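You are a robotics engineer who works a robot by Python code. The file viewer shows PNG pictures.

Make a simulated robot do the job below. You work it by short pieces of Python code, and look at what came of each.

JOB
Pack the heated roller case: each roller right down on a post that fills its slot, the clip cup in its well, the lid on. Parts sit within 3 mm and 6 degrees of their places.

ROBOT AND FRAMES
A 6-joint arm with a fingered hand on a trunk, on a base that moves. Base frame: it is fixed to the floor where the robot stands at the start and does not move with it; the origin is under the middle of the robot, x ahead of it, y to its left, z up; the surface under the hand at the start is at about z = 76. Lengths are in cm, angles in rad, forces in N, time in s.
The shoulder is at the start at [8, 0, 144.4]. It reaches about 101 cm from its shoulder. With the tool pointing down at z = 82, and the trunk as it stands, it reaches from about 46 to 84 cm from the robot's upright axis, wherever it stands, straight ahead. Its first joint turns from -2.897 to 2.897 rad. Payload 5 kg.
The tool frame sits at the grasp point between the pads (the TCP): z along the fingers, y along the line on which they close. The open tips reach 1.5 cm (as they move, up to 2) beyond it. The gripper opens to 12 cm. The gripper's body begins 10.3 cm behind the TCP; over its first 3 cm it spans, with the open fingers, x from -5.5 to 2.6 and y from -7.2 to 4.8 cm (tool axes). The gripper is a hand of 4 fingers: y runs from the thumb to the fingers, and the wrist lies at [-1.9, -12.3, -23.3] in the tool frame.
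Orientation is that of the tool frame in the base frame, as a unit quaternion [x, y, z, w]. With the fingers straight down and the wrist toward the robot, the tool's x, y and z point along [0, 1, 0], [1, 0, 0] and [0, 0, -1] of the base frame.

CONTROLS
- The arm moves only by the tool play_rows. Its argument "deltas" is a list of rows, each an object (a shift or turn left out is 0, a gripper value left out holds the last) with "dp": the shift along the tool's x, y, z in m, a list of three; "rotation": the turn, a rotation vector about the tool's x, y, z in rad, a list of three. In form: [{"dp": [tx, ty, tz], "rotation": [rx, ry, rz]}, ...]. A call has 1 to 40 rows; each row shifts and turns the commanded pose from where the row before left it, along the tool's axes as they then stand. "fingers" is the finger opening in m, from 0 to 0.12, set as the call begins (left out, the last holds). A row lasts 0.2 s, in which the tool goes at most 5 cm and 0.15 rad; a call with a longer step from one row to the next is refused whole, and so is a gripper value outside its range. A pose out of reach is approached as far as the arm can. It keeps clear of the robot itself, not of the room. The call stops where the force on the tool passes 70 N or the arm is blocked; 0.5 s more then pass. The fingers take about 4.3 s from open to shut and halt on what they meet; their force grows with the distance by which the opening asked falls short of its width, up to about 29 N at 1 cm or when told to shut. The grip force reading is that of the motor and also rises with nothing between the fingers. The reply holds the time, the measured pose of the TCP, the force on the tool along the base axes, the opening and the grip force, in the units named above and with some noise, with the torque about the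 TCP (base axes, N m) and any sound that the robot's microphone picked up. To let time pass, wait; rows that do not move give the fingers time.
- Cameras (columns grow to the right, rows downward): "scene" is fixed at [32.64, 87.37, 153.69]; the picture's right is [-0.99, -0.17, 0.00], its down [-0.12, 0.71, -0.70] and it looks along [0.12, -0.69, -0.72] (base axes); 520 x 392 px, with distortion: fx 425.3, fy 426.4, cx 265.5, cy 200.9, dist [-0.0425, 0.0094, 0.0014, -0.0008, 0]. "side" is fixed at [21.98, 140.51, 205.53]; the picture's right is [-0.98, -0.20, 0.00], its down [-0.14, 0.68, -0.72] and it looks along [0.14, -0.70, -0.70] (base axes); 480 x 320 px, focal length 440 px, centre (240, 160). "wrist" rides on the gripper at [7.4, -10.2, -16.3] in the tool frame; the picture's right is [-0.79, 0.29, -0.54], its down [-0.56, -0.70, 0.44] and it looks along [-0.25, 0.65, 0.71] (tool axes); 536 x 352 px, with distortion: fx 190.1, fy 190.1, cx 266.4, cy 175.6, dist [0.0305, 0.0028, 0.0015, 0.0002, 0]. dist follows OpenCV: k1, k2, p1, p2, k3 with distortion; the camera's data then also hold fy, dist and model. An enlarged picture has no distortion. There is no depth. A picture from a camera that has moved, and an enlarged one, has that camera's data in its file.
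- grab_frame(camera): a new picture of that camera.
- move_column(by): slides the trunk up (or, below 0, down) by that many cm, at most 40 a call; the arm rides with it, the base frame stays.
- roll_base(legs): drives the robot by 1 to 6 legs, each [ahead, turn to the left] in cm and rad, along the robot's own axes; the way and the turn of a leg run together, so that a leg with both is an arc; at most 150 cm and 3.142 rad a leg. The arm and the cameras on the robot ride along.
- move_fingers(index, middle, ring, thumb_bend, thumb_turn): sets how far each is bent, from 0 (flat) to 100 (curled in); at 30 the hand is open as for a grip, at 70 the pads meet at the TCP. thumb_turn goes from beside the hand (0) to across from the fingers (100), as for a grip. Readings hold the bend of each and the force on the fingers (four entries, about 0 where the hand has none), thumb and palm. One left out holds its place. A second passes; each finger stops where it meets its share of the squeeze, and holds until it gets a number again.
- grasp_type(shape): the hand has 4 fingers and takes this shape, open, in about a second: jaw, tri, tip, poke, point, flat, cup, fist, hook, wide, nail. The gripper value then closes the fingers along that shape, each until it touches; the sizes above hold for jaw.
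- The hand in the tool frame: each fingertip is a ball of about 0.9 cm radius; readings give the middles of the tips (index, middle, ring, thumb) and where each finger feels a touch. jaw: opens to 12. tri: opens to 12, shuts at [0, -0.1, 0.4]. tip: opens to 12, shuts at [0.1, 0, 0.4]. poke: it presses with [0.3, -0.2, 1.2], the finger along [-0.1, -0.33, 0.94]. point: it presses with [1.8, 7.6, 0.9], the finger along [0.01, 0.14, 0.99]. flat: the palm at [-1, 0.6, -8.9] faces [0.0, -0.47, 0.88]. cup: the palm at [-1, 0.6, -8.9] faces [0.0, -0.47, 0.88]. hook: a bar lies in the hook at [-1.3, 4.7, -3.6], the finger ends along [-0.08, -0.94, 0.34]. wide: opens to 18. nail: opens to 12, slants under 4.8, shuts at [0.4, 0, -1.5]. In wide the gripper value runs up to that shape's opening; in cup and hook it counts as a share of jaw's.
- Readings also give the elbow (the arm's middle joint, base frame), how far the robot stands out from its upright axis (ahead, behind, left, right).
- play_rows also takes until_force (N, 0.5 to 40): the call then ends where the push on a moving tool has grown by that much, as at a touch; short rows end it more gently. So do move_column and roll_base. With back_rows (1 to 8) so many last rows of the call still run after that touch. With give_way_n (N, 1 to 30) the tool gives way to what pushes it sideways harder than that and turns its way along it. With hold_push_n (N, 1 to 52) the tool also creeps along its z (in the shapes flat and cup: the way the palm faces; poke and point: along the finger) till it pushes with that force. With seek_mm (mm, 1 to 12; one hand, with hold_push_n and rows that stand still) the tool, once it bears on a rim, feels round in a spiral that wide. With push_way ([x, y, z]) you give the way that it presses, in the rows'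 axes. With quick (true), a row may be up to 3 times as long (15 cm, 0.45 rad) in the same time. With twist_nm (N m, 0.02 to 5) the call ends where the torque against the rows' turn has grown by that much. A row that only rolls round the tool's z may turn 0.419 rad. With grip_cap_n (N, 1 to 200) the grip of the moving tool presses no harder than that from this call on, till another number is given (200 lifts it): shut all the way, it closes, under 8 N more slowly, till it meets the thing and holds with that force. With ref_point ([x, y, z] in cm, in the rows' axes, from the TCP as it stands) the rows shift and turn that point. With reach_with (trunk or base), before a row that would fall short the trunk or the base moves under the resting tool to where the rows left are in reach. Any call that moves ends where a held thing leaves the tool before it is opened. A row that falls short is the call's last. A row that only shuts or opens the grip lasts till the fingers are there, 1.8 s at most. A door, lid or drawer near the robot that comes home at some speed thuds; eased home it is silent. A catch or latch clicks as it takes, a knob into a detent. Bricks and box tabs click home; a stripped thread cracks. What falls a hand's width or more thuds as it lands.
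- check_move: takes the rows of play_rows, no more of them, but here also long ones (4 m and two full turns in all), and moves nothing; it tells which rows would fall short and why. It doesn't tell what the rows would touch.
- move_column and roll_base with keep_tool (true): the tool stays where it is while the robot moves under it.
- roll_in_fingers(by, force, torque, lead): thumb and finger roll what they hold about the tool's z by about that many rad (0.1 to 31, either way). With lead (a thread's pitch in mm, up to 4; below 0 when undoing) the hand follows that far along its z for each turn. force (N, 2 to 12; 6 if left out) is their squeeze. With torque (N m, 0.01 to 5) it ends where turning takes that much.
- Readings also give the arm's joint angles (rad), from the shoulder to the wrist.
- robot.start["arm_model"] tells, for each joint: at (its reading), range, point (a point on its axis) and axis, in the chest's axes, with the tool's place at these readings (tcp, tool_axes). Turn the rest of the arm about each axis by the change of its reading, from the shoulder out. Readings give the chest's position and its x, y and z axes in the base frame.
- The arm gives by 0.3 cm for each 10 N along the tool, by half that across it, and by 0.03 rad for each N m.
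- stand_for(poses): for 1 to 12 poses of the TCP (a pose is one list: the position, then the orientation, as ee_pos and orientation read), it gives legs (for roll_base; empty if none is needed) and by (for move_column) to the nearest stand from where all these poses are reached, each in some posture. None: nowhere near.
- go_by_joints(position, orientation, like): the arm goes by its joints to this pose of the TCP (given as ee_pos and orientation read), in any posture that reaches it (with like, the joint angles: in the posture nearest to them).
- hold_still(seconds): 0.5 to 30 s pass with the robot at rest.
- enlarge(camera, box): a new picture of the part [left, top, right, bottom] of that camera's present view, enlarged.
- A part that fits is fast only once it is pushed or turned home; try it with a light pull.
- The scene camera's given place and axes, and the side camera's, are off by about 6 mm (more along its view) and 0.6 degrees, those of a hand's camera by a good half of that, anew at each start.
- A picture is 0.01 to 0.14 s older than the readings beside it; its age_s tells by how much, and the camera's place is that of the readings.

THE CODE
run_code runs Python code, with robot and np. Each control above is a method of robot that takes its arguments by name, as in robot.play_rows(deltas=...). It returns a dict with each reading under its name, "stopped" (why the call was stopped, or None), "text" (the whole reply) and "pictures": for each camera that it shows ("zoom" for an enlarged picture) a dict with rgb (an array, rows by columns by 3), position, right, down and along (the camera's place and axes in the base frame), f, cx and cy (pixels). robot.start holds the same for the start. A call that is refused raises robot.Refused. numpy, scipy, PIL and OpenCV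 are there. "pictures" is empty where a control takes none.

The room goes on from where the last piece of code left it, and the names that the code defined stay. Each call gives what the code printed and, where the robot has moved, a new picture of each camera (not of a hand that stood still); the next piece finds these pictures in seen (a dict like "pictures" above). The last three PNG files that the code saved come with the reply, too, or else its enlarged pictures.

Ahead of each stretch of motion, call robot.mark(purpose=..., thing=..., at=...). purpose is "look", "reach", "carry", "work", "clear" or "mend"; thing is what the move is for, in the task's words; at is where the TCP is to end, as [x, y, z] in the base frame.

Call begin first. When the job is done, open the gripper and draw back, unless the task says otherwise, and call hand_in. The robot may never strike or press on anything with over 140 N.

Request:
begin()

```text
The code runs in /workdir/runs/start0.
t: 0.0
ee_pos: [71.34, 4.34, 107.31]
orientation: [0.708, 0.706, 0.0, 0.0]
wrist_force: [0.4, 0.0, -0.1]
ft_torque: [-0.01, 0.0, -0.02]
finger_gap: 11.95
gripper_force: 0.0
shape: jaw
bend: [30.0, 30.0, 30.0, 30.0, 97.0]
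finger forces: [0.0, 0.1, 0.0, 0.0, 0.0, 0.0]
fingertips: [[0.84, 6.79, 0.33], [-1.4, 6.93, 0.54], [-3.52, 6.89, 0.03], [0.05, -6.89, 0.18]]
joint angles: [-0.044, 0.508, 0.0, 1.792, -0.026, -1.656, 0.033]
elbow: [31.1, 1.01, 110.78]
trunk travel left (down, up): [-72.4, 11.6]
robot x, y, heading: [0.11, -0.02, -0.001]
stands out: [80.5, 29.6, 33.8, 33.8]
chest position: [0.01, 0.05, 144.38]
chest axes: [[1.0, 0.0, -0.0001], [0.0, 1.0, 0.0], [0.0001, 0.0, 1.0]]
at 0 s; pictures: scene, wrist, side
```

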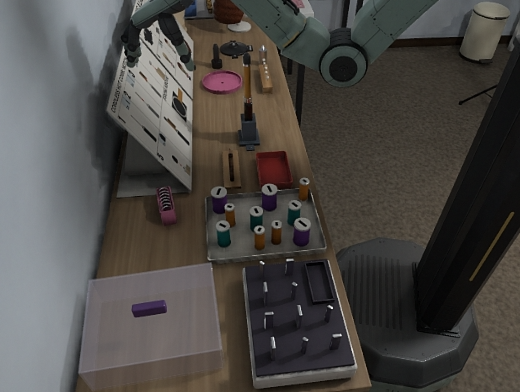

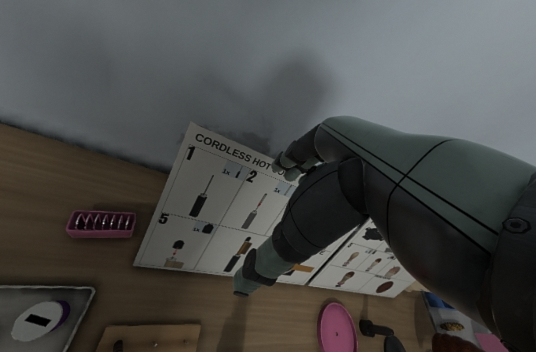

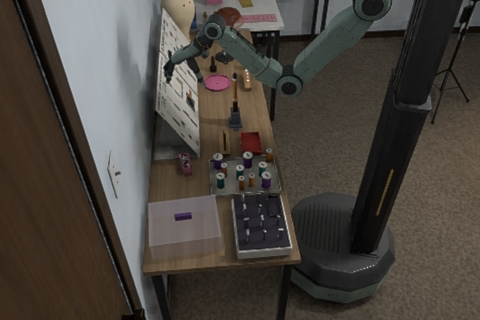

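```python
from PIL import Image
import cv2, json
print(robot.start.keys())
print(robot.start['arm_model'])
for k,v in robot.start['pictures'].items():
    print(k,{a:b for a,b in v.items() if a!='rgb'})
Z={}
def zoom(cam,box,name):
    r=robot.enlarge(camera=cam,box=box)
    p=r['pictures']['zoom']; Z[name]=p
    Image.fromarray(p['rgb']).save(name+'.png')
    print(name,p['rgb'].shape,{a:b for a,b in p.items() if a!='rgb'})
    return p
zoom('scene',[195,165,335,270],'tray')
zoom('scene',[230,250,370,392],'case')
zoom('scene',[70,255,235,392],'lid')
```

```text
dict_keys(['stopped', 'text', 't', 'ee_pos', 'orientation', 'wrist_force', 'ft_torque', 'finger_gap', 'gripper_force', 'shape', 'bend', 'finger forces', 'fingertips', 'joint angles', 'elbow', 'trunk travel left (down, up)', 'robot x, y, heading', 'stands out', 'chest position', 'chest axes', 'pictures', 'arm_model'])
{'at': [-0.04433, 0.50807, 0.0, 1.79315, -0.0267, -1.65579, 0.03316], 'range': [[-2.86234, 2.86234], [-1.15192, 2.16421], [0.0, 0.0], [0.03491, 2.56563], [-2.86234, 2.86234], [-2.00713, 2.00713], [-3.00197, 3.00197]], 'point': [[7.99, 0.0, 10.51], [7.99, 0.0, 0.01], [13.92, 0.26, -10.66], [31.15, 1.02, -33.68], [41.83, 1.5, -29.3], [59.02, 2.26, -13.88], [63.24, 2.26, -19.47]], 'axis': [[0.0001, 0.0, -1.0], [0.0443, -0.999, 0.0], [0.0, 0.0, 0.0], [0.0443, -0.999, 0.0], [0.7441, 0.033, 0.6673], [0.0264, -0.9995, 0.0199], [0.6019, 0.0, -0.7985]], 'slides': [False, False, False, False, False, False, False], 'tcp': [71.32, 4.2, -37.18], 'tool_axes': [[0.0, 1.0, 0.0001], [1.0, 0.0, 0.0002], [0.0002, 0.0001, -1.0]]}
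scene {'position': array([ 32.64,  87.37, 153.69]), 'right': array([-0.9855, -0.1695,  0.    ]), 'down': array([-0.1217,  0.7078, -0.6958]), 'along': array([ 0.1179, -0.6857, -0.7182]), 'f': 425.3, 'cx': 265.5, 'cy': 200.9, 'fy': 426.4, 'dist': array([-0.0425,  0.0094,  0.0014, -0.0008,  0.    ]), 'model': 'radial', 'age_s': 0.118}
wrist {'position': array([ 61.16,  11.6 , 123.41]), 'right': array([ 0.2892, -0.7893,  0.5416]), 'down': array([-0.7007, -0.56  , -0.4419]), 'along': array([ 0.6521, -0.2518, -0.7151]), 'f': 190.1, 'cx': 266.4, 'cy': 175.6, 'fy': 190.1, 'dist': array([0.0305, 0.0028, 0.0015, 0.0002, 0.    ]), 'model': 'radial', 'age_s': 0.021}
side {'position': array([ 21.98, 140.51, 205.53]), 'right': array([-0.9805, -0.1967,  0.    ]), 'down': array([-0.1371,  0.6836, -0.7169]), 'along': array([ 0.141 , -0.7029, -0.6972]), 'f': 439.6, 'cx': 240.0, 'cy': 160.0, 'age_s': 0.112}
tray (392, 520, 3) {'position': array([ 32.64,  87.37, 153.69]), 'right': array([-0.9855, -0.1695,  0.    ]), 'down': array([-0.1217,  0.7078, -0.6958]), 'along': array([ 0.1179, -0.6857, -0.7182]), 'f': 1576.2, 'cx': 261.6, 'cy': 134.3, 'age_s': 0.118}
case (392, 520, 3) {'position': array([ 32.64,  87.37, 153.69]), 'right': array([-0.9855, -0.1695,  0.    ]), 'down': array([-0.1217,  0.7078, -0.6958]), 'along': array([ 0.1179, -0.6857, -0.7182]), 'f': 1161.8, 'cx': 164.3, 'cy': -134.0, 'age_s': 0.118}
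lid (392, 520, 3) {'position': array([ 32.64,  87.37, 153.69]), 'right': array([-0.9855, -0.1695,  0.    ]), 'down': array([-0.1217,  0.7078, -0.6958]), 'along': array([ 0.1179, -0.6857, -0.7182]), 'f': 1197.1, 'cx': 581.7, 'cy': -152.0, 'age_s': 0.118}
at 0 s; pictures: tray.png, case.png, lid.png
```

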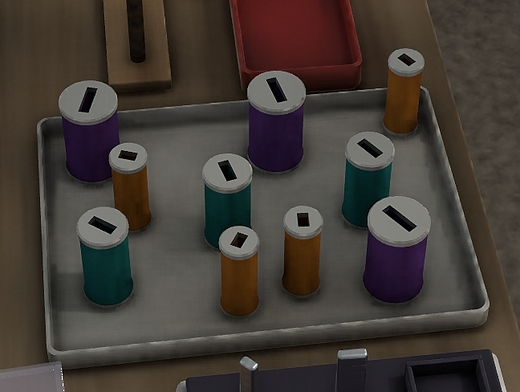

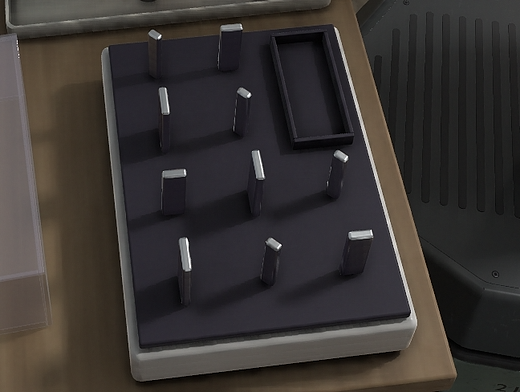

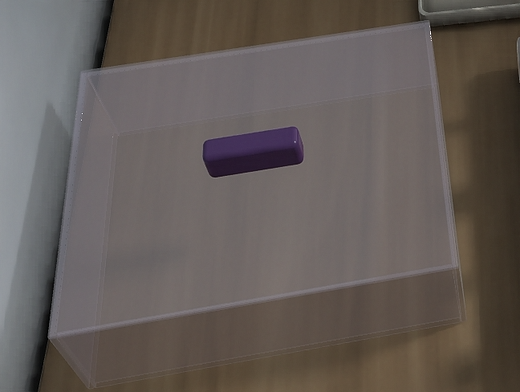

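```python
zoom('scene',[245,250,335,318],'case_a')
zoom('scene',[255,298,355,373],'case_b')
zoom('scene',[130,175,210,235],'cup')
```

```text
case_a (392, 520, 3) {'position': array([ 32.64,  87.37, 153.69]), 'right': array([-0.9855, -0.1695,  0.    ]), 'down': array([-0.1217,  0.7078, -0.6958]), 'along': array([ 0.1179, -0.6857, -0.7182]), 'f': 2443.2, 'cx': 118.4, 'cy': -281.5, 'age_s': 0.118}
case_b (392, 520, 3) {'position': array([ 32.64,  87.37, 153.69]), 'right': array([-0.9855, -0.1695,  0.    ]), 'down': array([-0.1217,  0.7078, -0.6958]), 'along': array([ 0.1179, -0.6857, -0.7182]), 'f': 2193.1, 'cx': 54.1, 'cy': -500.2, 'age_s': 0.118}
cup (392, 520, 3) {'position': array([ 32.64,  87.37, 153.69]), 'right': array([-0.9855, -0.1695,  0.    ]), 'down': array([-0.1217,  0.7078, -0.6958]), 'along': array([ 0.1179, -0.6857, -0.7182]), 'f': 2747.3, 'cx': 878.4, 'cy': 169.8, 'age_s': 0.118}
at 0 s; pictures: case_a.png, case_b.png, cup.png
```

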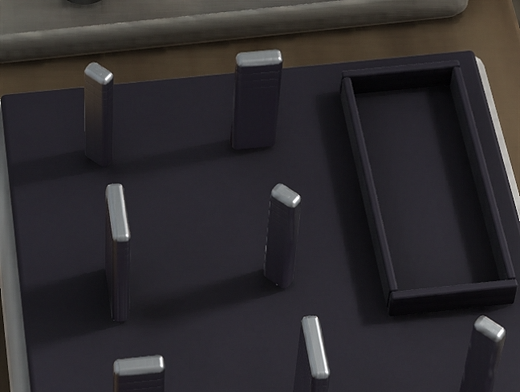

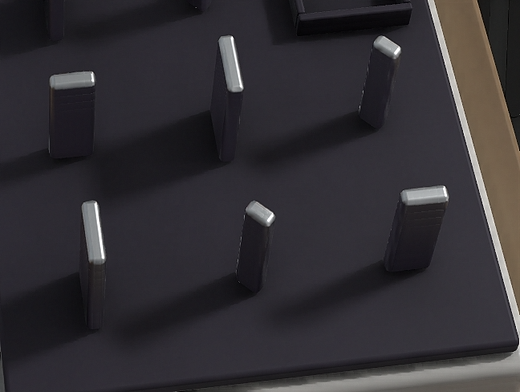

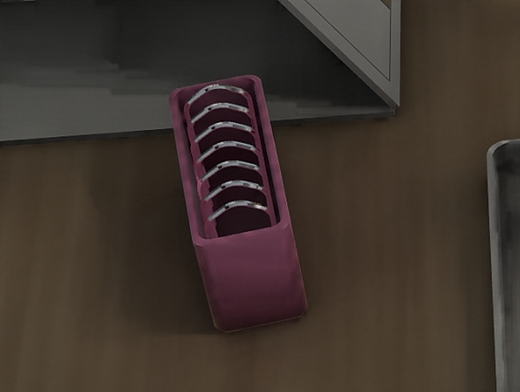

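```python
zoom('side',[215,188,320,262],'s_case')
zoom('side',[200,142,290,202],'s_tray')
zoom('side',[130,140,295,270],'s_lid')
```

```text
s_case (320, 480, 3) {'position': array([ 21.98, 140.51, 205.53]), 'right': array([-0.9805, -0.1967,  0.    ]), 'down': array([-0.1371,  0.6836, -0.7169]), 'along': array([ 0.141 , -0.7029, -0.6972]), 'f': 1901.0, 'cx': 121.1, 'cy': -121.1, 'age_s': 0.112}
s_tray (320, 480, 3) {'position': array([ 21.98, 140.51, 205.53]), 'right': array([-0.9805, -0.1967,  0.    ]), 'down': array([-0.1371,  0.6836, -0.7169]), 'along': array([ 0.141 , -0.7029, -0.6972]), 'f': 2344.5, 'cx': 213.3, 'cy': 96.0, 'age_s': 0.112}
s_lid (320, 480, 3) {'position': array([ 21.98, 140.51, 205.53]), 'right': array([-0.9805, -0.1967,  0.    ]), 'down': array([-0.1371,  0.6836, -0.7169]), 'along': array([ 0.141 , -0.7029, -0.6972]), 'f': 1082.1, 'cx': 307.7, 'cy': 49.2, 'age_s': 0.112}
at 0 s; pictures: s_case.png, s_tray.png, s_lid.png
```

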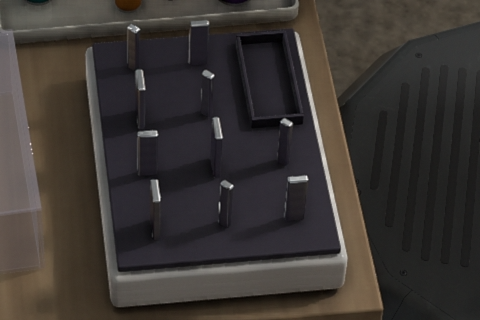

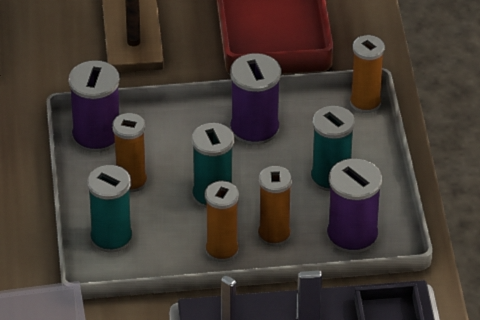

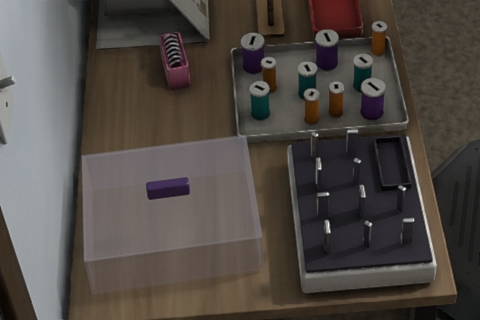

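```python
from scipy.spatial.transform import Rotation as Rot
from scipy.optimize import least_squares
np.set_printoptions(precision=3,suppress=True,linewidth=160)
def camR(p): 
    M=np.array([p['right'],p['down'],p['along']]).T
    u,s,vt=np.linalg.svd(M); return u@vt
def ray(p,uv):
    uv=np.array(uv,float)
    if 'dist' in p:
        K=np.array([[p['f'],0,p['cx']],[0,p['fy'],p['cy']],[0,0,1]])
        n=cv2.undistortPoints(uv.reshape(1,1,2),K,np.array(p['dist'])).ravel()
    else: n=(uv-[p['cx'],p['cy']])/p['f']
    d=camR(p)@np.array([n[0],n[1],1.]); return d/np.linalg.norm(d)
def atz(p,uv,z):
    d=ray(p,uv); o=np.array(p['position']); return o+d*(z-o[2])/d[2]
def proj(p,X):
    X=np.atleast_2d(np.array(X,float)); c=(X-p['position'])@camR(p)
    x=c[:,0]/c[:,2];y=c[:,1]/c[:,2]
    if 'dist' in p:
        k1,k2,p1,p2,k3=p['dist']; r2=x*x+y*y; k=1+k1*r2+k2*r2*r2
        x,y=x*k+2*p1*x*y+p2*(r2+2*x*x), y*k+p1*(r2+2*y*y)+2*p2*x*y
    return np.squeeze(np.c_[p['f']*x+p['cx'],p.get('fy',p['f'])*y+p['cy']])
def tri(obs):
    A=np.zeros((3,3));b=np.zeros(3)
    for p,uv in obs:
        d=ray(p,uv);M=np.eye(3)-np.outer(d,d);A+=M;b+=M@p['position']
    X=np.linalg.solve(A,b)
    return X,[np.linalg.norm(np.cross(X-p['position'],ray(p,uv))) for p,uv in obs]
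def mosaic(cam,box,s=6):
    base=robot.start['pictures'][cam]
    H,W=base['rgb'].shape[:2]
    tw,th=W/s,H/s
    F=base['f']*s
    out=None
    xs=np.arange(box[0],box[2]-tw*0.2,tw*0.8); ys=np.arange(box[1],box[3]-th*0.2,th*0.8)
    ow,oh=int((box[2]-box[0])*s),int((box[3]-box[1])*s)
    cx,cy=(base['cx']-box[0])*s,(base['cy']-box[1])*s
    acc=np.zeros((oh,ow,3));wt=np.zeros((oh,ow,1))
    for y in ys:
        for x in xs:
            x0=int(min(x,W-np.ceil(tw)));y0=int(min(y,H-np.ceil(th)))
            p=robot.enlarge(camera=cam,box=[x0,y0,int(x0+np.ceil(tw)),int(y0+np.ceil(th))])['pictures']['zoom']
            k=F/p['f']
            M=np.array([[k,0,cx-k*p['cx']],[0,k,cy-k*p['cy']]])
            a=cv2.warpAffine(p['rgb'].astype(np.float32),M,(ow,oh))
            m=np.zeros(p['rgb'].shape[:2],np.float32);m[3:-3,3:-3]=1
            w=cv2.warpAffine(m,M,(ow,oh))[...,None]
            acc+=a*w;wt+=w
    q={k:p[k] for k in['position','right','down','along']}
    q.update(rgb=np.clip(acc/np.maximum(wt,1e-6),0,255).astype(np.uint8),f=F,cx=cx,cy=cy)
    return q
import time
t=time.time()
M1=mosaic('scene',[70,150,375,392]); M2=mosaic('side',[135,140,305,275])
print(time.time()-t,M1['rgb'].shape,M2['rgb'].shape)
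Image.fromarray(M1['rgb']).save('M1.png');Image.fromarray(M2['rgb']).save('M2.png')
print(robot.grab_frame(camera='scene')['text'])
```

```text
35.79833674430847 (1452, 1830, 3) (810, 1020, 3)
taken
at 0 s; pictures: M1.png, M2.png
```

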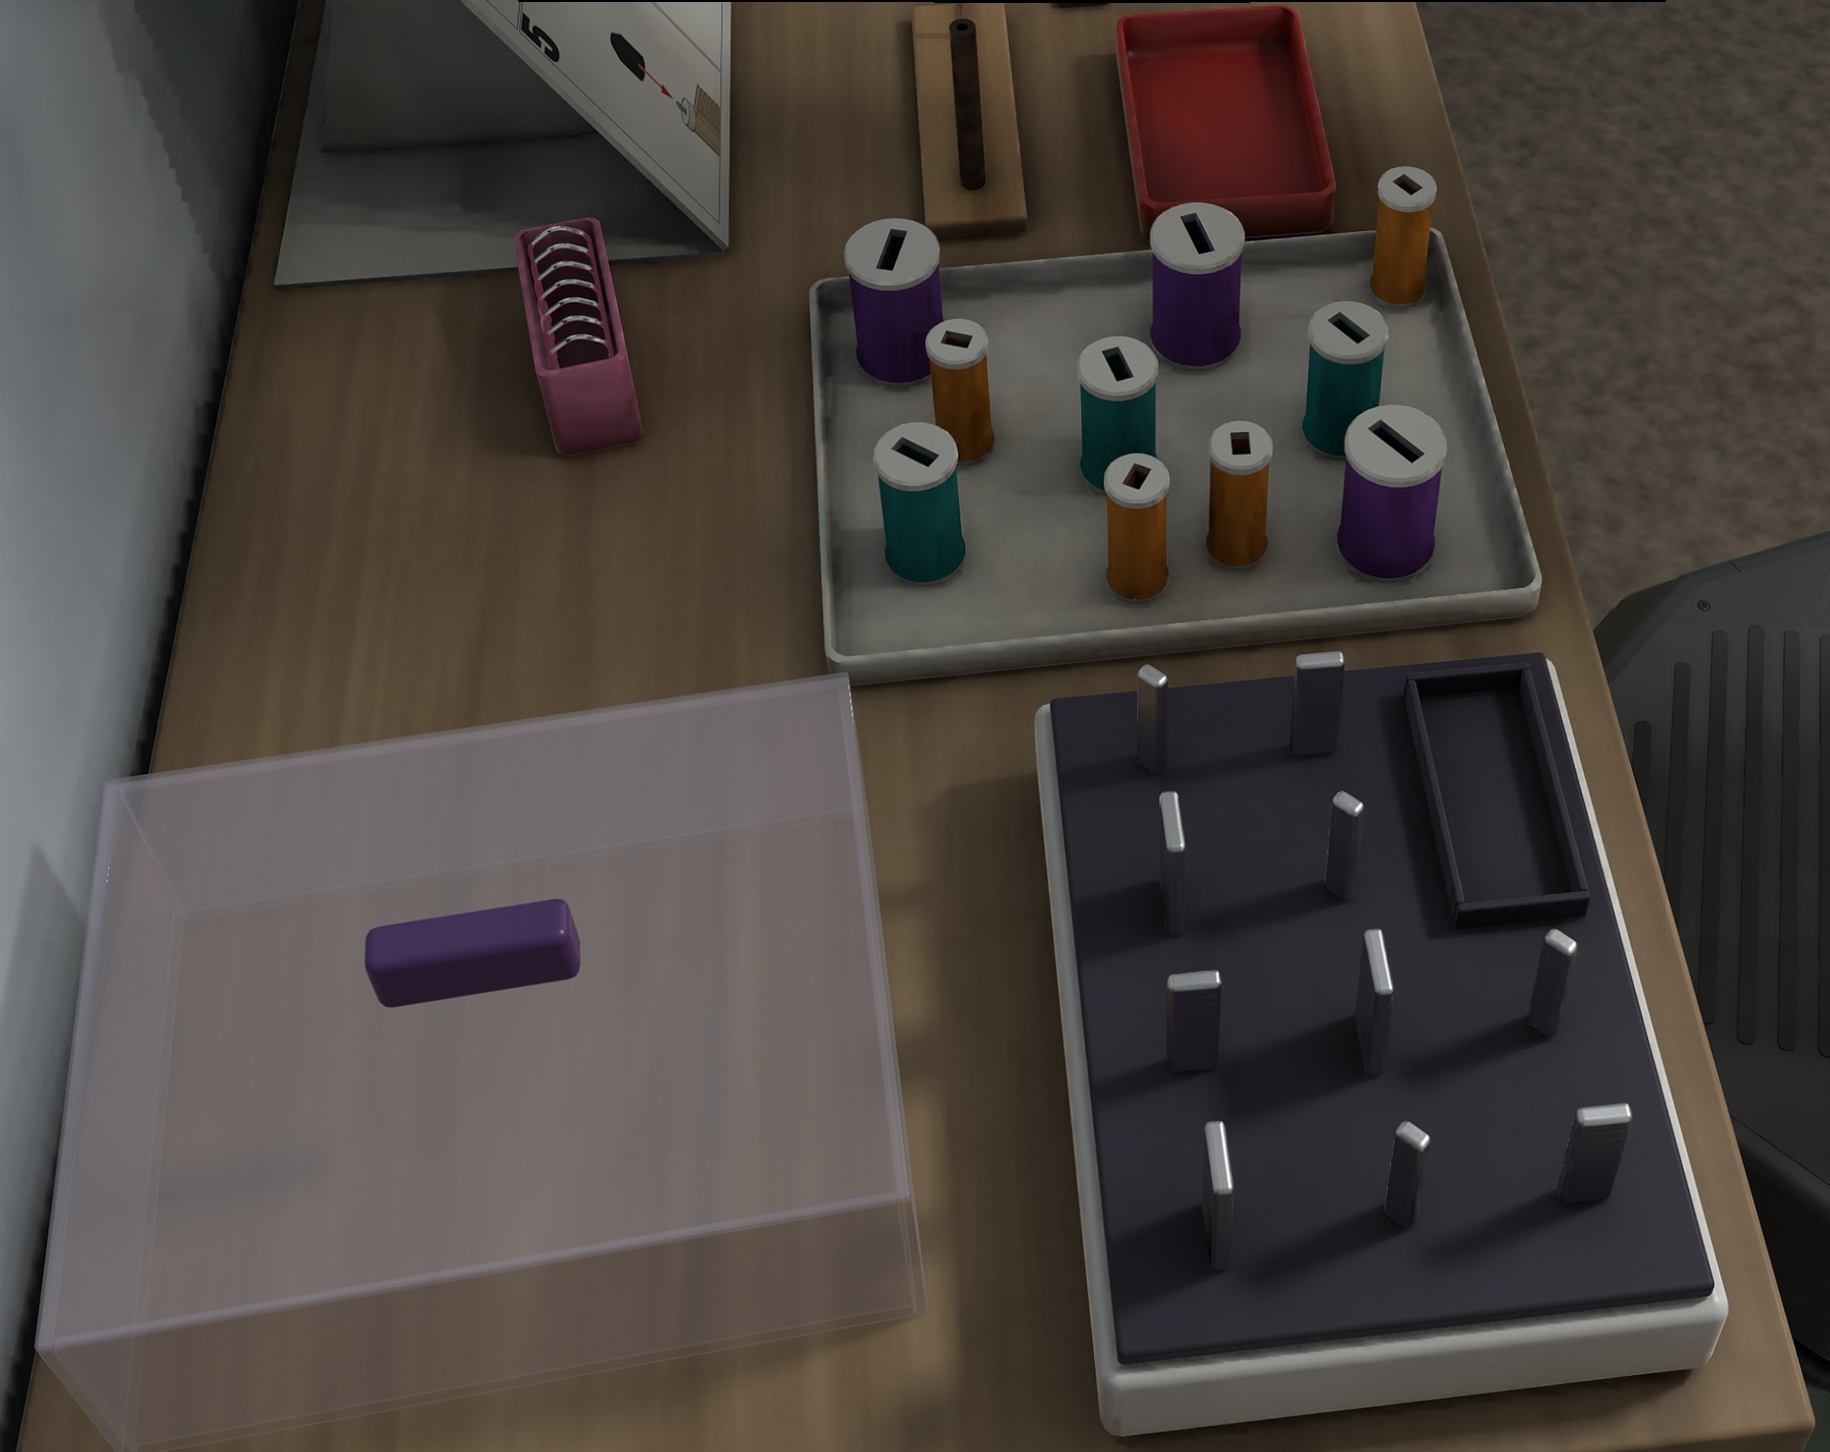

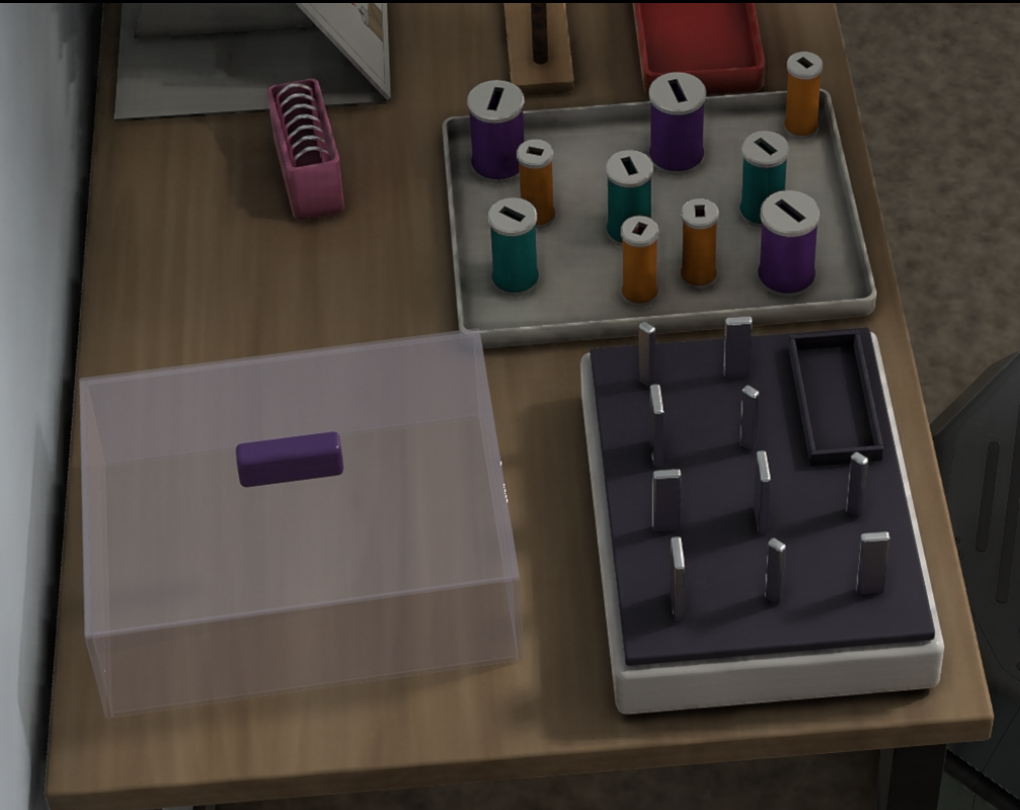

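```python
rol={'P1':((892,250),(496,98)),'P2':((1197,234),(677,90)),'P3':((1396,441),(790,210)),
'T1':((915,453),(512,213)),'T2':((1118,364),(629,165)),'T3':((1348,328),(765,146)),
'O1':((956,340),(535,151)),'O2':((1136,477),(639,228)),'O3':((1240,443),(700,211)),'O4':((1407,185),(805,62))}
for k,(a,b) in rol.items(): print(k,*tri([(M1,a),(M2,b)]),atz(M1,a,83))
post={'a':((1152,675),(647,327)),'b':((1319,659),(739,320)),'c':((1172,820),(657,398)),'d':((1347,802),(750,391)),'e':((1194,979),(667,473)),'f':((1378,960),(763,465)),'g':((1560,940),(859,458)),'h':((1219,1155),(677,552)),'i':((1412,1134),(776,545)),'j':((1604,1113),(875,537))}
for k,(a,b) in post.items(): print(k,*tri([(M1,a),(M2,b)]),atz(M1,a,85))
oth={'deck1':((1052,701),(591,351)),'deck2':((1544,654),(869,329)),'deck3':((1713,1284),(933,633)),'deck4':((1120,1355),(626,657)),
'lid1':((105,782),(81,381)),'lid2':((848,673),(480,331)),'lid3':((909,1196),(518,577)),'lid4':((37,1348),(86,636)),'lidb3':((925,1313),(519,657)),
'stand':((275,287),(115,117)),'stand2':((727,249),(389,99)),'tabc':((1814,1421),(992,716)),'cupb':((562,455),(295,219)),'cupb2':((640,438),(343,209))}
for k,(a,b) in oth.items(): print(k,*tri([(M1,a),(M2,b)]),atz(M1,a,76))
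```

```text
P1 [52.417 28.997 94.379] [np.float64(0.6575056397590587), np.float64(0.6575056397590441)] [55.673 18.758 83.   ]
P2 [ 36.582  59.703 126.962] [np.float64(0.585120755849773), np.float64(0.5851207558497835)] [43.977 15.831 83.   ]
P3 [34.24  34.296 93.974] [np.float64(0.6423444891514506), np.float64(0.6423444891514503)] [35.011 25.316 83.   ]
T1 [48.319 41.446 98.456] [np.float64(0.3525661327257093), np.float64(0.35256613272571113)] [52.261 28.871 83.   ]
T2 [ 39.888  51.738 114.405] [np.float64(0.0491723332617281), np.float64(0.04917233326172679)] [45.77  23.262 83.   ]
T3 [36.241 31.277 95.758] [np.float64(0.6995553539425279), np.float64(0.6995553539425376)] [37.447 19.928 83.   ]
O1 [ 46.972  40.941 103.012] [np.float64(0.4261010900932278), np.float64(0.42610109009323766)] [52.078 23.084 83.   ]
O2 [ 40.693  45.431 103.249] [np.float64(0.1272003425196493), np.float64(0.12720034251965961)] [44.101 28.63  83.   ]
O3 [ 38.245  41.824 101.184] [np.float64(0.3930098063738377), np.float64(0.3930098063738424)] [40.636 26.381 83.   ]
O4 [36.087 10.573 83.222] [np.float64(0.8605192749178225), np.float64(0.8605192749178304)] [36.074 11.596 83.   ]
a [39.785 48.022 98.358] [np.float64(0.18296581409176768), np.float64(0.18296581409178123)] [41.732 38.572 85.   ]
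b [35.386 45.379 96.765] [np.float64(0.43159446076882574), np.float64(0.431594460768808)] [36.407 37.001 85.   ]
c [38.739 50.729 95.834] [np.float64(0.22593463069529882), np.float64(0.2259346306953008)] [40.142 43.931 85.   ]
d [34.155 48.522 94.742] [np.float64(0.3954248620871868), np.float64(0.39542486208719746)] [34.816 42.344 85.   ]
e [37.545 54.156 93.927] [np.float64(0.25020023354754134), np.float64(0.25020023354754595)] [38.557 49.267 85.   ]
f [32.776 52.389 93.449] [np.float64(0.4078046833879949), np.float64(0.4078046833879919)] [33.217 47.707 85.   ]
g [27.916 49.98  92.061] [np.float64(0.5392980535479439), np.float64(0.5392980535479388)] [27.876 46.105 85.   ]
h [36.236 58.146 92.565] [np.float64(0.2491164179187638), np.float64(0.24911641791874567)] [36.952 54.602 85.   ]
i [31.369 56.336 91.936] [np.float64(0.39397930220714283), np.float64(0.3939793022071375)] [31.628 53.047 85.   ]
j [26.394 54.398 91.206] [np.float64(0.5217543307221494), np.float64(0.5217543307221536)] [26.268 51.478 85.   ]
deck1 [43.388 45.268 92.454] [np.float64(0.05780533330119351), np.float64(0.05780533330118903)] [46.351 33.955 76.   ]
deck2 [28.817 37.361 88.165] [np.float64(0.6201223889359978), np.float64(0.6201223889360002)] [28.629 28.746 76.   ]
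deck3 [22.668 55.882 85.509] [np.float64(0.5391564887504703), np.float64(0.5391564887504723)] [21.811 51.867 76.   ]
deck4 [38.283 61.412 87.11 ] [np.float64(0.21423590772424767), np.float64(0.21423590772424242)] [39.472 57.121 76.   ]
lid1 [72.796 49.222 87.13 ] [np.float64(0.32479444288578396), np.float64(0.3247944428857831)] [79.14  43.165 76.   ]
lid2 [49.479 45.782 93.239] [np.float64(0.15064310784497995), np.float64(0.15064310784496285)] [54.084 34.005 76.   ]
lid3 [44.375 59.428 89.926] [np.float64(0.03423091017039745), np.float64(0.03423091017041152)] [46.981 53.324 76.   ]
lid4 [66.462 65.984 87.243] [np.float64(0.21129395016170732), np.float64(0.21129395016170827)] [71.924 62.487 76.   ]
lidb3 [44.533 59.371 82.361] [np.float64(0.005520457757110852), np.float64(0.005520457757132924)] [45.6   56.874 76.   ]
stand [82.421 19.698 78.164] [np.float64(0.6478728539730517), np.float64(0.6478728539730809)] [83.36  18.612 76.   ]
stand2 [63.362 16.979 80.928] [np.float64(0.6497878076949402), np.float64(0.6497878076949376)] [65.012 13.115 76.   ]
tabc [18.89  56.722 79.787] [np.float64(0.6092304473044272), np.float64(0.6092304473044281)] [18.746 55.542 76.   ]
cupb [66.261 29.096 81.152] [np.float64(0.5634458663065928), np.float64(0.5634458663066169)] [68.134 25.581 76.   ]
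cupb2 [62.68  29.66  83.426] [np.float64(0.5516901474376921), np.float64(0.551690147437711)] [65.333 24.182 76.   ]
at 0 s; pictures: none, as the robot has not moved
```

```python
for i in range(4):
    r=robot.grab_frame(camera='wrist'); p=r['pictures']['wrist']
    print([k for k in r.keys()],p['position'],p['right'],p['along'])
for k in robot.start:
    if k not in('pictures','text','arm_model'): print(k,robot.start[k])
zoom('scene',[105,0,215,83],'hand0')
zoom('side',[150,5,270,95],'hand1')
zoom('wrist',[0,190,220,352],'w0')
```

```text
['stopped', 'text', 'taken', 'pictures'] [ 61.16  11.6  123.41] [ 0.289 -0.789  0.542] [ 0.652 -0.252 -0.715]
['stopped', 'text', 'taken', 'pictures'] [ 61.16  11.6  123.41] [ 0.289 -0.789  0.542] [ 0.652 -0.252 -0.715]
['stopped', 'text', 'taken', 'pictures'] [ 61.16  11.6  123.41] [ 0.289 -0.789  0.542] [ 0.652 -0.252 -0.715]
['stopped', 'text', 'taken', 'pictures'] [ 61.16  11.6  123.41] [ 0.289 -0.789  0.542] [ 0.652 -0.252 -0.715]
stopped None
t 0.0
ee_pos [71.34, 4.34, 107.31]
orientation [0.708, 0.706, 0.0, 0.0]
wrist_force [0.4, 0.0, -0.1]
ft_torque [-0.01, 0.0, -0.02]
finger_gap 11.95
gripper_force 0.0
shape jaw
bend [30.0, 30.0, 30.0, 30.0, 97.0]
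finger forces [0.0, 0.1, 0.0, 0.0, 0.0, 0.0]
fingertips [[0.84, 6.79, 0.33], [-1.4, 6.93, 0.54], [-3.52, 6.89, 0.03], [0.05, -6.89, 0.18]]
joint angles [-0.044, 0.508, 0.0, 1.792, -0.026, -1.656, 0.033]
elbow [31.1, 1.01, 110.78]
trunk travel left (down, up) [-72.4, 11.6]
robot x, y, heading [0.11, -0.02, -0.001]
stands out [80.5, 29.6, 33.8, 33.8]
chest position [0.01, 0.05, 144.38]
chest axes [[1.0, 0.0, -0.0001], [0.0, 1.0, 0.0], [0.0001, 0.0, 1.0]]
hand0 (392, 520, 3) {'position': array([ 32.64,  87.37, 153.69]), 'right': array([-0.986, -0.17 ,  0.   ]), 'down': array([-0.122,  0.708, -0.696]), 'along': array([ 0.118, -0.686, -0.718]), 'f': 1946.4, 'cx': 748.5, 'cy': 932.4, 'age_s': 0.118}
hand1 (320, 480, 3) {'position': array([ 21.98, 140.51, 205.53]), 'right': array([-0.981, -0.197,  0.   ]), 'down': array([-0.137,  0.684, -0.717]), 'along': array([ 0.141, -0.703, -0.697]), 'f': 1563.0, 'cx': 346.7, 'cy': 551.1, 'age_s': 0.112}
w0 (351, 536, 3) {'position': array([ 61.16,  11.6 , 123.41]), 'right': array([ 0.289, -0.789,  0.542]), 'down': array([-0.701, -0.56 , -0.442]), 'along': array([ 0.652, -0.252, -0.715]), 'f': 422.8, 'cx': 585.1, 'cy': -29.2, 'age_s': 0.021}
at 0 s; pictures: hand0.png, hand1.png, w0.png
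```

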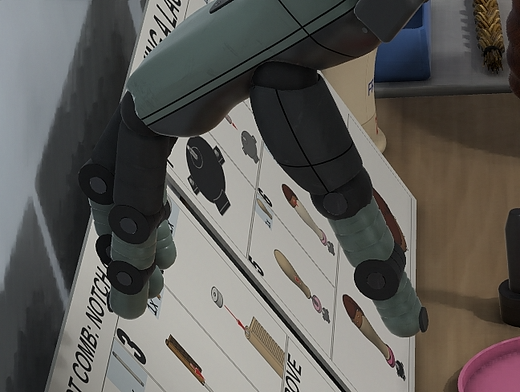

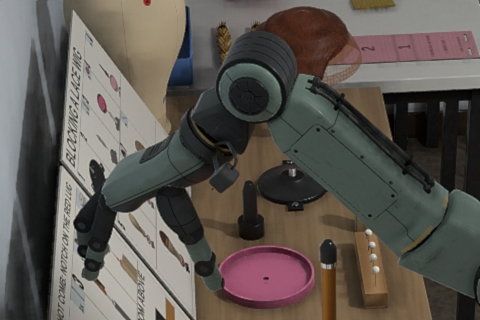

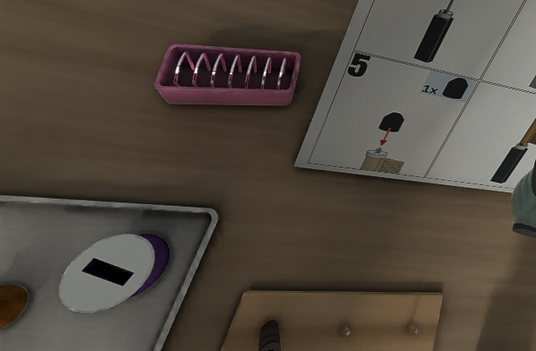

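```python
W0=Z['w0']
print('P1',tri([(M1,(892,250)),(W0,(107.5,271.5))]))
print('stand',tri([(M1,(727,247)),(W0,(295,166))]))
print('wood',tri([(M1,(925,225)),(W0,(244,291))]))
print('traycorner',tri([(M1,(814,287)),(W0,(215,211))]))
def gray(p):
    if 'g' not in p: p['g']=cv2.GaussianBlur(p['rgb'].astype(np.float32),(0,0),0.8)
    return p['g']
from scipy.ndimage import map_coordinates
def edge_search(p,pts,nrm,w=5,sign=0):
    G=gray(p); s=np.arange(-w-1,w+1.01,0.25)
    P=pts[:,None,:]+s[None,:,None]*nrm[:,None,:]
    v=np.stack([map_coordinates(G[...,c],[P[...,1],P[...,0]],order=1,mode='nearest') for c in range(3)],-1)
    d=v[:,8:]-v[:,:-8]; s2=s[4:-4]
    m=np.linalg.norm(d,axis=-1) if sign==0 else np.maximum(sign*d.sum(-1)/1.73,0)
    i=m.argmax(1); off=np.zeros(len(pts))
    for k in range(len(pts)):
        lo=max(i[k]-5,0);hi=min(i[k]+6,len(s2)); ww=np.maximum(m[k,lo:hi]-0.6*m[k,i[k]],0)+1e-9
        off[k]=(ww*s2[lo:hi]).sum()/ww.sum()
    return pts+off[:,None]*nrm,m.max(1)
def fitline(p,a,b,w=5,sign=0,n=60):
    a=np.array(a,float);b=np.array(b,float)
    for it in range(2):
        t=np.linspace(0.04,0.96,n);pts=a+(b-a)*t[:,None];d=(b-a)/np.linalg.norm(b-a);nn=np.array([-d[1],d[0]])
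        q,m=edge_search(p,pts,np.tile(nn,(n,1)),w if it==0 else 2,sign)
        o=(q-pts)@nn
        r=least_squares(lambda x:x[0]*(1-t)+x[1]*t-o,[np.median(o)]*2,loss='cauchy',f_scale=0.3)
        a=a+nn*r.x[0];b=b+nn*r.x[1]
    return a,b,np.median(abs(r.fun))
Ls={'deckL':((1052,701),(1119,1355)),'deckT':((1052,701),(1544,654)),'deckR':((1544,654),(1714,1284)),'deckB':((1122,1364),(1712,1294)),
'tabR':((1416,5),(1812,1415)),'tabL':((299,10),(150,770)),
'trayL':((810,300),(825,650)),'trayT':((825,279),(1430,227)),'trayR':((1443,235),(1540,572)),
'lidT':((105,782),(848,673)),'lidR':((848,673),(909,1196)),'lidL':((105,782),(37,1348))}
LF={}
for k,(a,b) in Ls.items():
    LF[k]=fitline(M1,a,b)
    A=atz(M1,LF[k][0],80);B=atz(M1,LF[k][1],80);d=B-A
    print(k,LF[k],np.degrees(np.arctan2(d[1],d[0]))%180,np.linalg.norm(d))
```

```text
P1 (array([56.429, 17.617, 81.677]), [np.float64(0.3548718183710174), np.float64(0.3548718183710231)])
stand (array([65.618, 12.641, 75.546]), [np.float64(0.38456828234109164), np.float64(0.38456828234109436)])
wood (array([57.263, 10.222, 75.861]), [np.float64(0.34102834248456504), np.float64(0.3410283424845858)])
traycorner (array([60.827, 15.403, 76.613]), [np.float64(0.3820712628224042), np.float64(0.3820712628224119)])
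deckL (array([1049.084,  701.299]), array([1116.677, 1355.238]), np.float64(0.039126896159785256)) 106.55425286684397 22.916296922709318
deckT (array([1051.763,  698.518]), array([1543.763,  651.515]), np.float64(0.08502240225160324)) 16.38488521269224 17.534608468925857
deckR (array([1544.203,  653.945]), array([1714.455, 1283.877]), np.float64(0.035328750703092465)) 106.52026759117412 22.866867873022784
deckB (array([1122.064, 1364.538]), array([1712.203, 1295.708]), np.float64(0.09873246624170612)) 16.374712468954527 17.332051845503592
tabR (array([1416.081,    4.977]), array([1813.448, 1414.593]), np.float64(0.06714146713500938)) 106.20982027530913 63.07669609896991
tabL (array([296.139,   9.439]), array([147.958, 769.6  ]), np.float64(0.07463486922262294)) 106.30775287840764 41.02620380853657
trayL (array([808.929, 300.046]), array([824.209, 650.034]), np.float64(0.07767877841405751)) 107.19644841477708 17.50844289778677
trayT (array([824.897, 277.803]), array([1429.785,  224.501]), np.float64(0.12299458815392583)) 16.90882796205841 24.99046884802391
trayR (array([1442.439,  235.161]), array([1540.24 ,  571.931]), np.float64(0.06201300204118036)) 107.13905237724083 17.73636086934372
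lidT (array([104.707, 780.001]), array([847.743, 671.245]), np.float64(0.058211894090706096)) 20.062666420408988 25.320793200469296
lidR (array([851.033, 672.647]), array([ 913.966, 1195.42 ]), np.float64(0.10383005502919568)) 110.31137703700088 19.527916113375507
lidL (array([104.475, 781.937]), array([  33.508, 1347.58 ]), np.float64(0.16487340877705914)) 110.23586586395508 19.538290585130408
at 0 s; pictures: none, as the robot has not moved
```

```python
def adj(p,rv,dt):
    q=dict(p); R=Rot.from_rotvec(rv).as_matrix()@camR(p)
    q['right'],q['down'],q['along']=R.T; q['position']=np.array(p['position'])+dt; return q
V={'b1':((1297,670),(1292,748)),'b2':((1343,668),(1338,745)),'e1':((1168,990),(1168,1065)),'e2':((1221,988),(1218,1062)),'j1':((1577,1125),(1560,1195)),'j2':((1630,1122),(1611,1195)),'l1':((914,1200),(926,1310)),'l2':((37,1355),(110,1448))}
VF={k:fitline(M1,*v,w=3) for k,v in V.items()}
def ang(p,k):
    d=atz(p,LF[k][1],80)-atz(p,LF[k][0],80); return np.degrees(np.arctan2(d[1],d[0]))%180
def res(x):
    p=adj(M1,[x[0],x[1],0],0); a=lambda k:ang(p,k)
    return [a('deckL')-a('deckR'),a('deckT')-a('deckB'),(a('deckL')+a('deckR')-a('deckT')-a('deckB'))/2-90,2*(a('tabR')-a('tabL')),a('trayL')-a('trayR'),(a('trayL')+a('trayR'))/2-a('trayT')-90,a('lidR')-a('lidL'),(a('lidR')+a('lidL'))/2-a('lidT')-90]
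r=least_squares(res,[0,0]);print(np.degrees(r.x),r.fun,np.degrees(np.sqrt(np.diag(np.linalg.inv(r.jac.T@r.jac)))*0.04))
tilt0=np.array([*r.x,0])
for k,(a,b,e) in VF.items():
    o=[]
    for p in (M1,adj(M1,tilt0,0)):
        n=np.cross(ray(p,a),ray(p,b));n/=np.linalg.norm(n);o.append(np.degrees(n[2]))
    print(k,np.array(o),e)
def rect_pts(x,y,th,L,W,z,n=10,fr=0.7):
    u=np.array([np.cos(th),np.sin(th),0]);v=np.array([-np.sin(th),np.cos(th),0]);c=np.array([x,y,z])
    P=[];N=[]
    for s in(1,-1):
        for t in np.linspace(-fr,fr,n): P.append(c+s*v*W/2+u*t*L/2);N.append((s*v,u))
        for t in np.linspace(-fr*.8,fr*.8,n//2): P.append(c+s*u*L/2+v*t*W/2);N.append((s*u,v))
    N=np.array(N);return np.array(P),N[:,0],N[:,1]
def img_normals(p,P,N,T):
    a=proj(p,P);t=proj(p,P+0.01*T)-a;t/=np.linalg.norm(t,axis=1)[:,None]
    n=np.c_[-t[:,1],t[:,0]];s=np.sign(((proj(p,P+0.01*N)-a)*n).sum(1));return a,n*s[:,None]
def fit_slot(p,x0,z,ws=(4,2.5,1.5),sign=1):
    x=np.array(x0,float)
    for w in ws:
        P,N,T=rect_pts(*x,z);a,n=img_normals(p,P,N,T);q,m=edge_search(p,a,n,w,sign)
        r=least_squares(lambda x:((proj(p,rect_pts(*x,z)[0])-q)*n).sum(1),x,loss='cauchy',f_scale=0.4);x=r.x
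    return x,np.median(abs(r.fun))
def ortho(p,c,z,half=2.5,s=60):
    g=np.arange(-half,half,1/s);X,Y=np.meshgrid(g,-g)
    uv=proj(p,np.c_[X.ravel()+c[0],Y.ravel()+c[1],np.full(X.size,z)]).reshape(*X.shape,2).astype(np.float32)
    return cv2.remap(p['rgb'],uv[...,0],uv[...,1],cv2.INTER_CUBIC),X,Y
def init_slot(p,c,z,rad):
    im,X,Y=ortho(p,c,z);g=im.mean(2);m=(X**2+Y**2<rad**2);th=0.72*np.percentile(g[m],80);m&=g<th
    xy=np.c_[X[m],Y[m]];(cx,cy),(a,b),t=cv2.minAreaRect(xy.astype(np.float32))
    t=np.radians(t)
    if a<b:a,b=b,a;t+=np.pi/2
    return [c[0]+cx,c[1]+cy,t%np.pi,a,b]
S1=adj(M1,tilt0,0);gray(S1)
R0={}
for k,(a,b) in rol.items():
    c=atz(S1,a,82.5);x0=init_slot(S1,c,82.5,{'P':1.45,'T':1.15,'O':0.8}[k[0]])
    x,e=fit_slot(S1,x0,82.5);R0[k]=x;print(k,x,np.degrees(x[2]).round(1),e)
ims=[ortho(S1,R0[k],82.5,s=40)[0] for k in R0]
ims2=[ortho(S1,atz(S1,post[k][0],84),84,s=40)[0] for k in post]
Image.fromarray(np.vstack([np.hstack(ims[:5]),np.hstack(ims[5:]),np.hstack(ims2[:5]),np.hstack(ims2[5:])])).save('o.png')
```

```text
[0.043 0.282] [ 0.005  0.092  0.033 -0.032  0.013  0.014  0.123 -0.   ] [0.027 0.029]
b1 [0.59  0.312] 0.19465991435935218
b2 [0.673 0.393] 0.132527815581861
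e1 [ 0.072 -0.199] 0.03724227784457024
e2 [0.62  0.345] 0.07900044647841688
j1 [0.4   0.114] 0.28125907082234314
j2 [0.318 0.033] 0.07718142782919127
l1 [0.771 0.523] 0.08947843610741135
l2 [0.176 0.06 ] 0.07858256794428756
P1 [55.475 18.444  1.555  2.267  0.677] 89.1 0.01975137597723113
P2 [43.7   15.428  2.071  2.273  0.679] 118.7 0.019847308797153927
P3 [34.69  24.965  2.485  2.273  0.678] 142.4 0.020109352993407943
T1 [52.041 28.559  2.762  1.677  0.681] 158.2 0.03820542184371145
T2 [45.527 22.941  2.111  1.678  0.676] 120.9 0.023960348066601096
T3 [37.121 19.535  2.467  1.669  0.673] 141.4 0.0420915469140409
O1 [51.829 22.76   3.055  1.081  0.677] 175.0 0.022821224542931014
O2 [43.813 28.298  1.316  1.079  0.68 ] 75.4 0.02986281970691415
O3 [40.332 26.065  1.799  1.079  0.676] 103.1 0.0357790510516539
O4 [35.743 11.142  2.469  1.078  0.677] 141.5 0.026345108193384856
at 0 s; pictures: o.png
```

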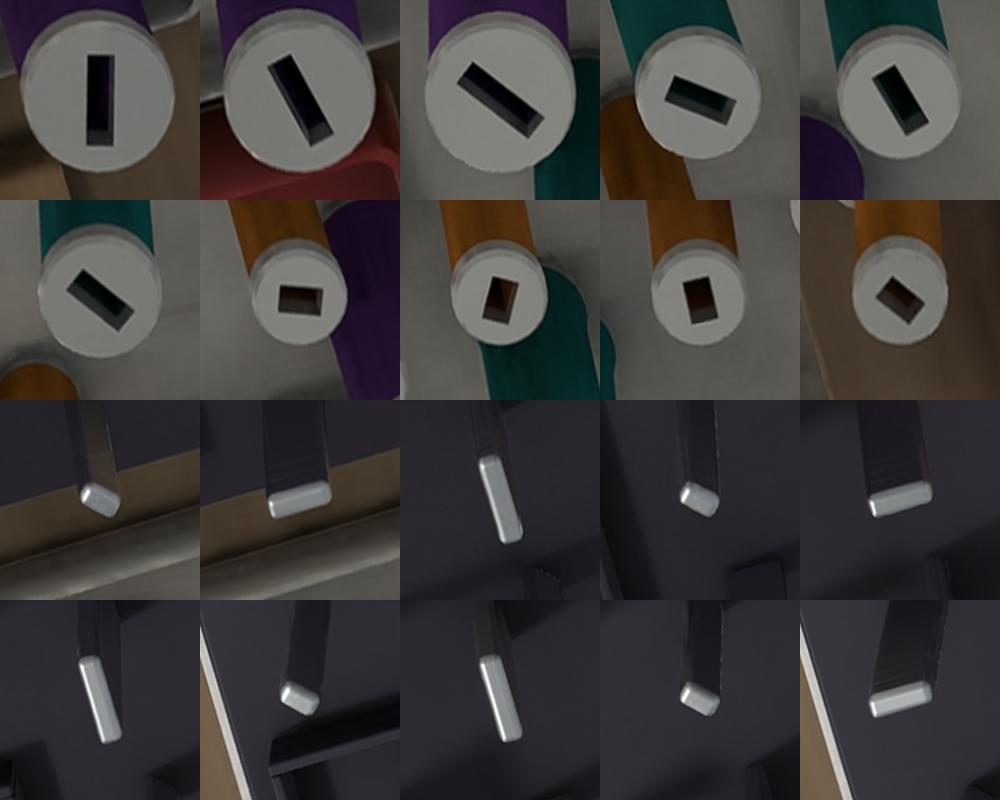

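```python
pcl=dict(a='O',b='T',c='P',d='O',e='T',f='P',g='O',h='P',i='O',j='T')
PL={'O':1.0,'T':1.6,'P':2.2};PA={'O':151.5,'T':16.5,'P':106.5}
P0={}
for k in post:
    c=atz(S1,post[k][0],84);x,e=fit_slot(S1,[c[0],c[1],np.radians(PA[pcl[k]]),PL[pcl[k]],0.6],84,sign=-1);P0[k]=x
    print(k,x,np.degrees(x[2]).round(1),e)
th=np.radians(16.5);Rz=np.array([[np.cos(th),-np.sin(th)],[np.sin(th),np.cos(th)]])
for k in post: print(k,(P0[k][:2]-P0['f'][:2])@Rz)
def isect(l1,l2):
    h=lambda l:np.cross([*l[0],1],[*l[1],1]);x=np.cross(h(l1),h(l2));return x[:2]/x[2]
dc=[isect(LF[a],LF[b]) for a,b in[('deckL','deckT'),('deckT','deckR'),('deckR','deckB'),('deckB','deckL')]]
for z in(79,79.5,80): print(z,[(atz(S1,u,z)[:2]-P0['f'][:2])@Rz for u in dc])
def height(p,top,bot,zb=None,zt=None):
    if zb is not None: X=atz(p,bot,zb);d=ray(p,top)
    else: X=atz(p,top,zt);d=ray(p,bot)
    o=p['position'];t=((X-o)[:2]@d[:2])/(d[:2]@d[:2]);return X,o+t*d
print('lid',height(S1,(914,1195),(926,1313),zb=76))
print('cup',height(S1,(541,377),(561,455),zb=76),height(S1,(627,360),(640,438),zb=76))
print('case',height(S1,(1122,1364),(1122,1375),zt=79.5),height(S1,(1110,1378),(1112,1434),zb=76))
print('post e',height(S1,(1194,984),(1192,1071),zt=84))
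print('cup corners',[atz(S1,u,80) for u in[(513,231),(599,215),(628,361),(539,379)]])
print('well',[(atz(S1,u,80.7)[:2]-P0['f'][:2])@Rz for u in[(1407,675),(1532,662),(1588,897),(1456,911)]])
print('handle',[atz(S1,u,86.5) for u in[(364,927),(568,897),(573,938),(365,968)]],height(S1,(470,952),(482,993),zb=84.5))
Image.fromarray(cv2.resize(np.clip(M1['rgb'][630:1100,1100:1650]*2.0,0,255).astype(np.uint8),None,fx=2.4,fy=2.4,interpolation=cv2.INTER_CUBIC)).save('o.png')
Image.fromarray(cv2.resize(np.clip(M1['rgb'][390:620,1080:1470]*1.4,0,255).astype(np.uint8),None,fx=3,fy=3,interpolation=cv2.INTER_CUBIC)).save('o2.png')
```

```text
a [41.518 37.986  2.653  0.953  0.586] 152.0 0.08953479178202395
b [36.1   36.392  0.276  1.578  0.597] 15.8 0.1372796202454251
c [39.901 43.433  1.864  2.22   0.557] 106.8 0.1277817757040451
d [34.5   41.792  2.656  0.926  0.588] 152.2 0.14903585633036093
e [38.306 48.852  0.276  1.572  0.579] 15.8 0.1354359872233225
f [32.874 47.242  1.861  2.194  0.533] 106.6 0.07827187913891155
g [27.415 45.517  2.644  0.903  0.392] 151.5 0.12769892546248587
h [36.684 54.265  1.858  2.201  0.538] 106.4 0.08857754788177233
i [31.235 52.558  2.664  0.904  0.405] 152.6 0.1279610847151422
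j [25.834 51.061  0.282  1.552  0.56 ] 16.2 0.08634126255654967
a [  5.659 -11.33 ]
b [  0.011 -11.319]
c [ 5.656 -5.648]
d [ 0.011 -5.688]
e [5.665 0.001]
f [0. 0.]
g [-5.724 -0.103]
h [5.648 5.652]
i [-0.062  5.563]
j [-5.666  5.661]
79 [array([  8.996, -14.315]), array([ -8.87 , -14.336]), array([-8.892,  9.261]), array([8.972, 9.254])]
79.5 [array([  9.01 , -13.961]), array([ -8.736, -13.982]), array([-8.758,  9.457]), array([8.987, 9.45 ])]
80 [array([  9.025, -13.607]), array([ -8.602, -13.628]), array([-8.623,  9.653]), array([9.001, 9.646])]
lid (array([45.173, 56.96 , 76.   ]), array([45.002, 56.891, 84.057]))
cup (array([67.69 , 25.821, 76.   ]), array([67.688, 25.82 , 80.625])) (array([64.863, 24.409, 76.   ]), array([64.722, 24.337, 80.572]))
case (array([38.69 , 58.804, 79.5  ]), array([38.697, 58.806, 78.693])) (array([38.89 , 59.533, 76.   ]), array([38.894, 59.534, 80.233]))
post e (array([38.267, 48.962, 84.   ]), array([38.272, 48.962, 78.511]))
cup corners [array([71.883, 17.706, 80.   ]), array([68.703, 16.178, 80.   ]), array([64.917, 23.888, 80.   ]), array([68.029, 25.408, 80.   ])]
well [array([ -3.456, -12.688]), array([ -7.913, -12.736]), array([-7.715, -3.337]), array([-3.349, -3.323])]
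handle [array([62.56 , 52.725, 86.5  ]), array([56.957, 50.722, 86.5  ]), array([56.357, 52.011, 86.5  ]), array([62.011, 53.998, 86.5  ])] (array([59.128, 53.19 , 84.5  ]), array([59.056, 53.134, 86.815]))
at 0 s; pictures: o.png, o2.png
```

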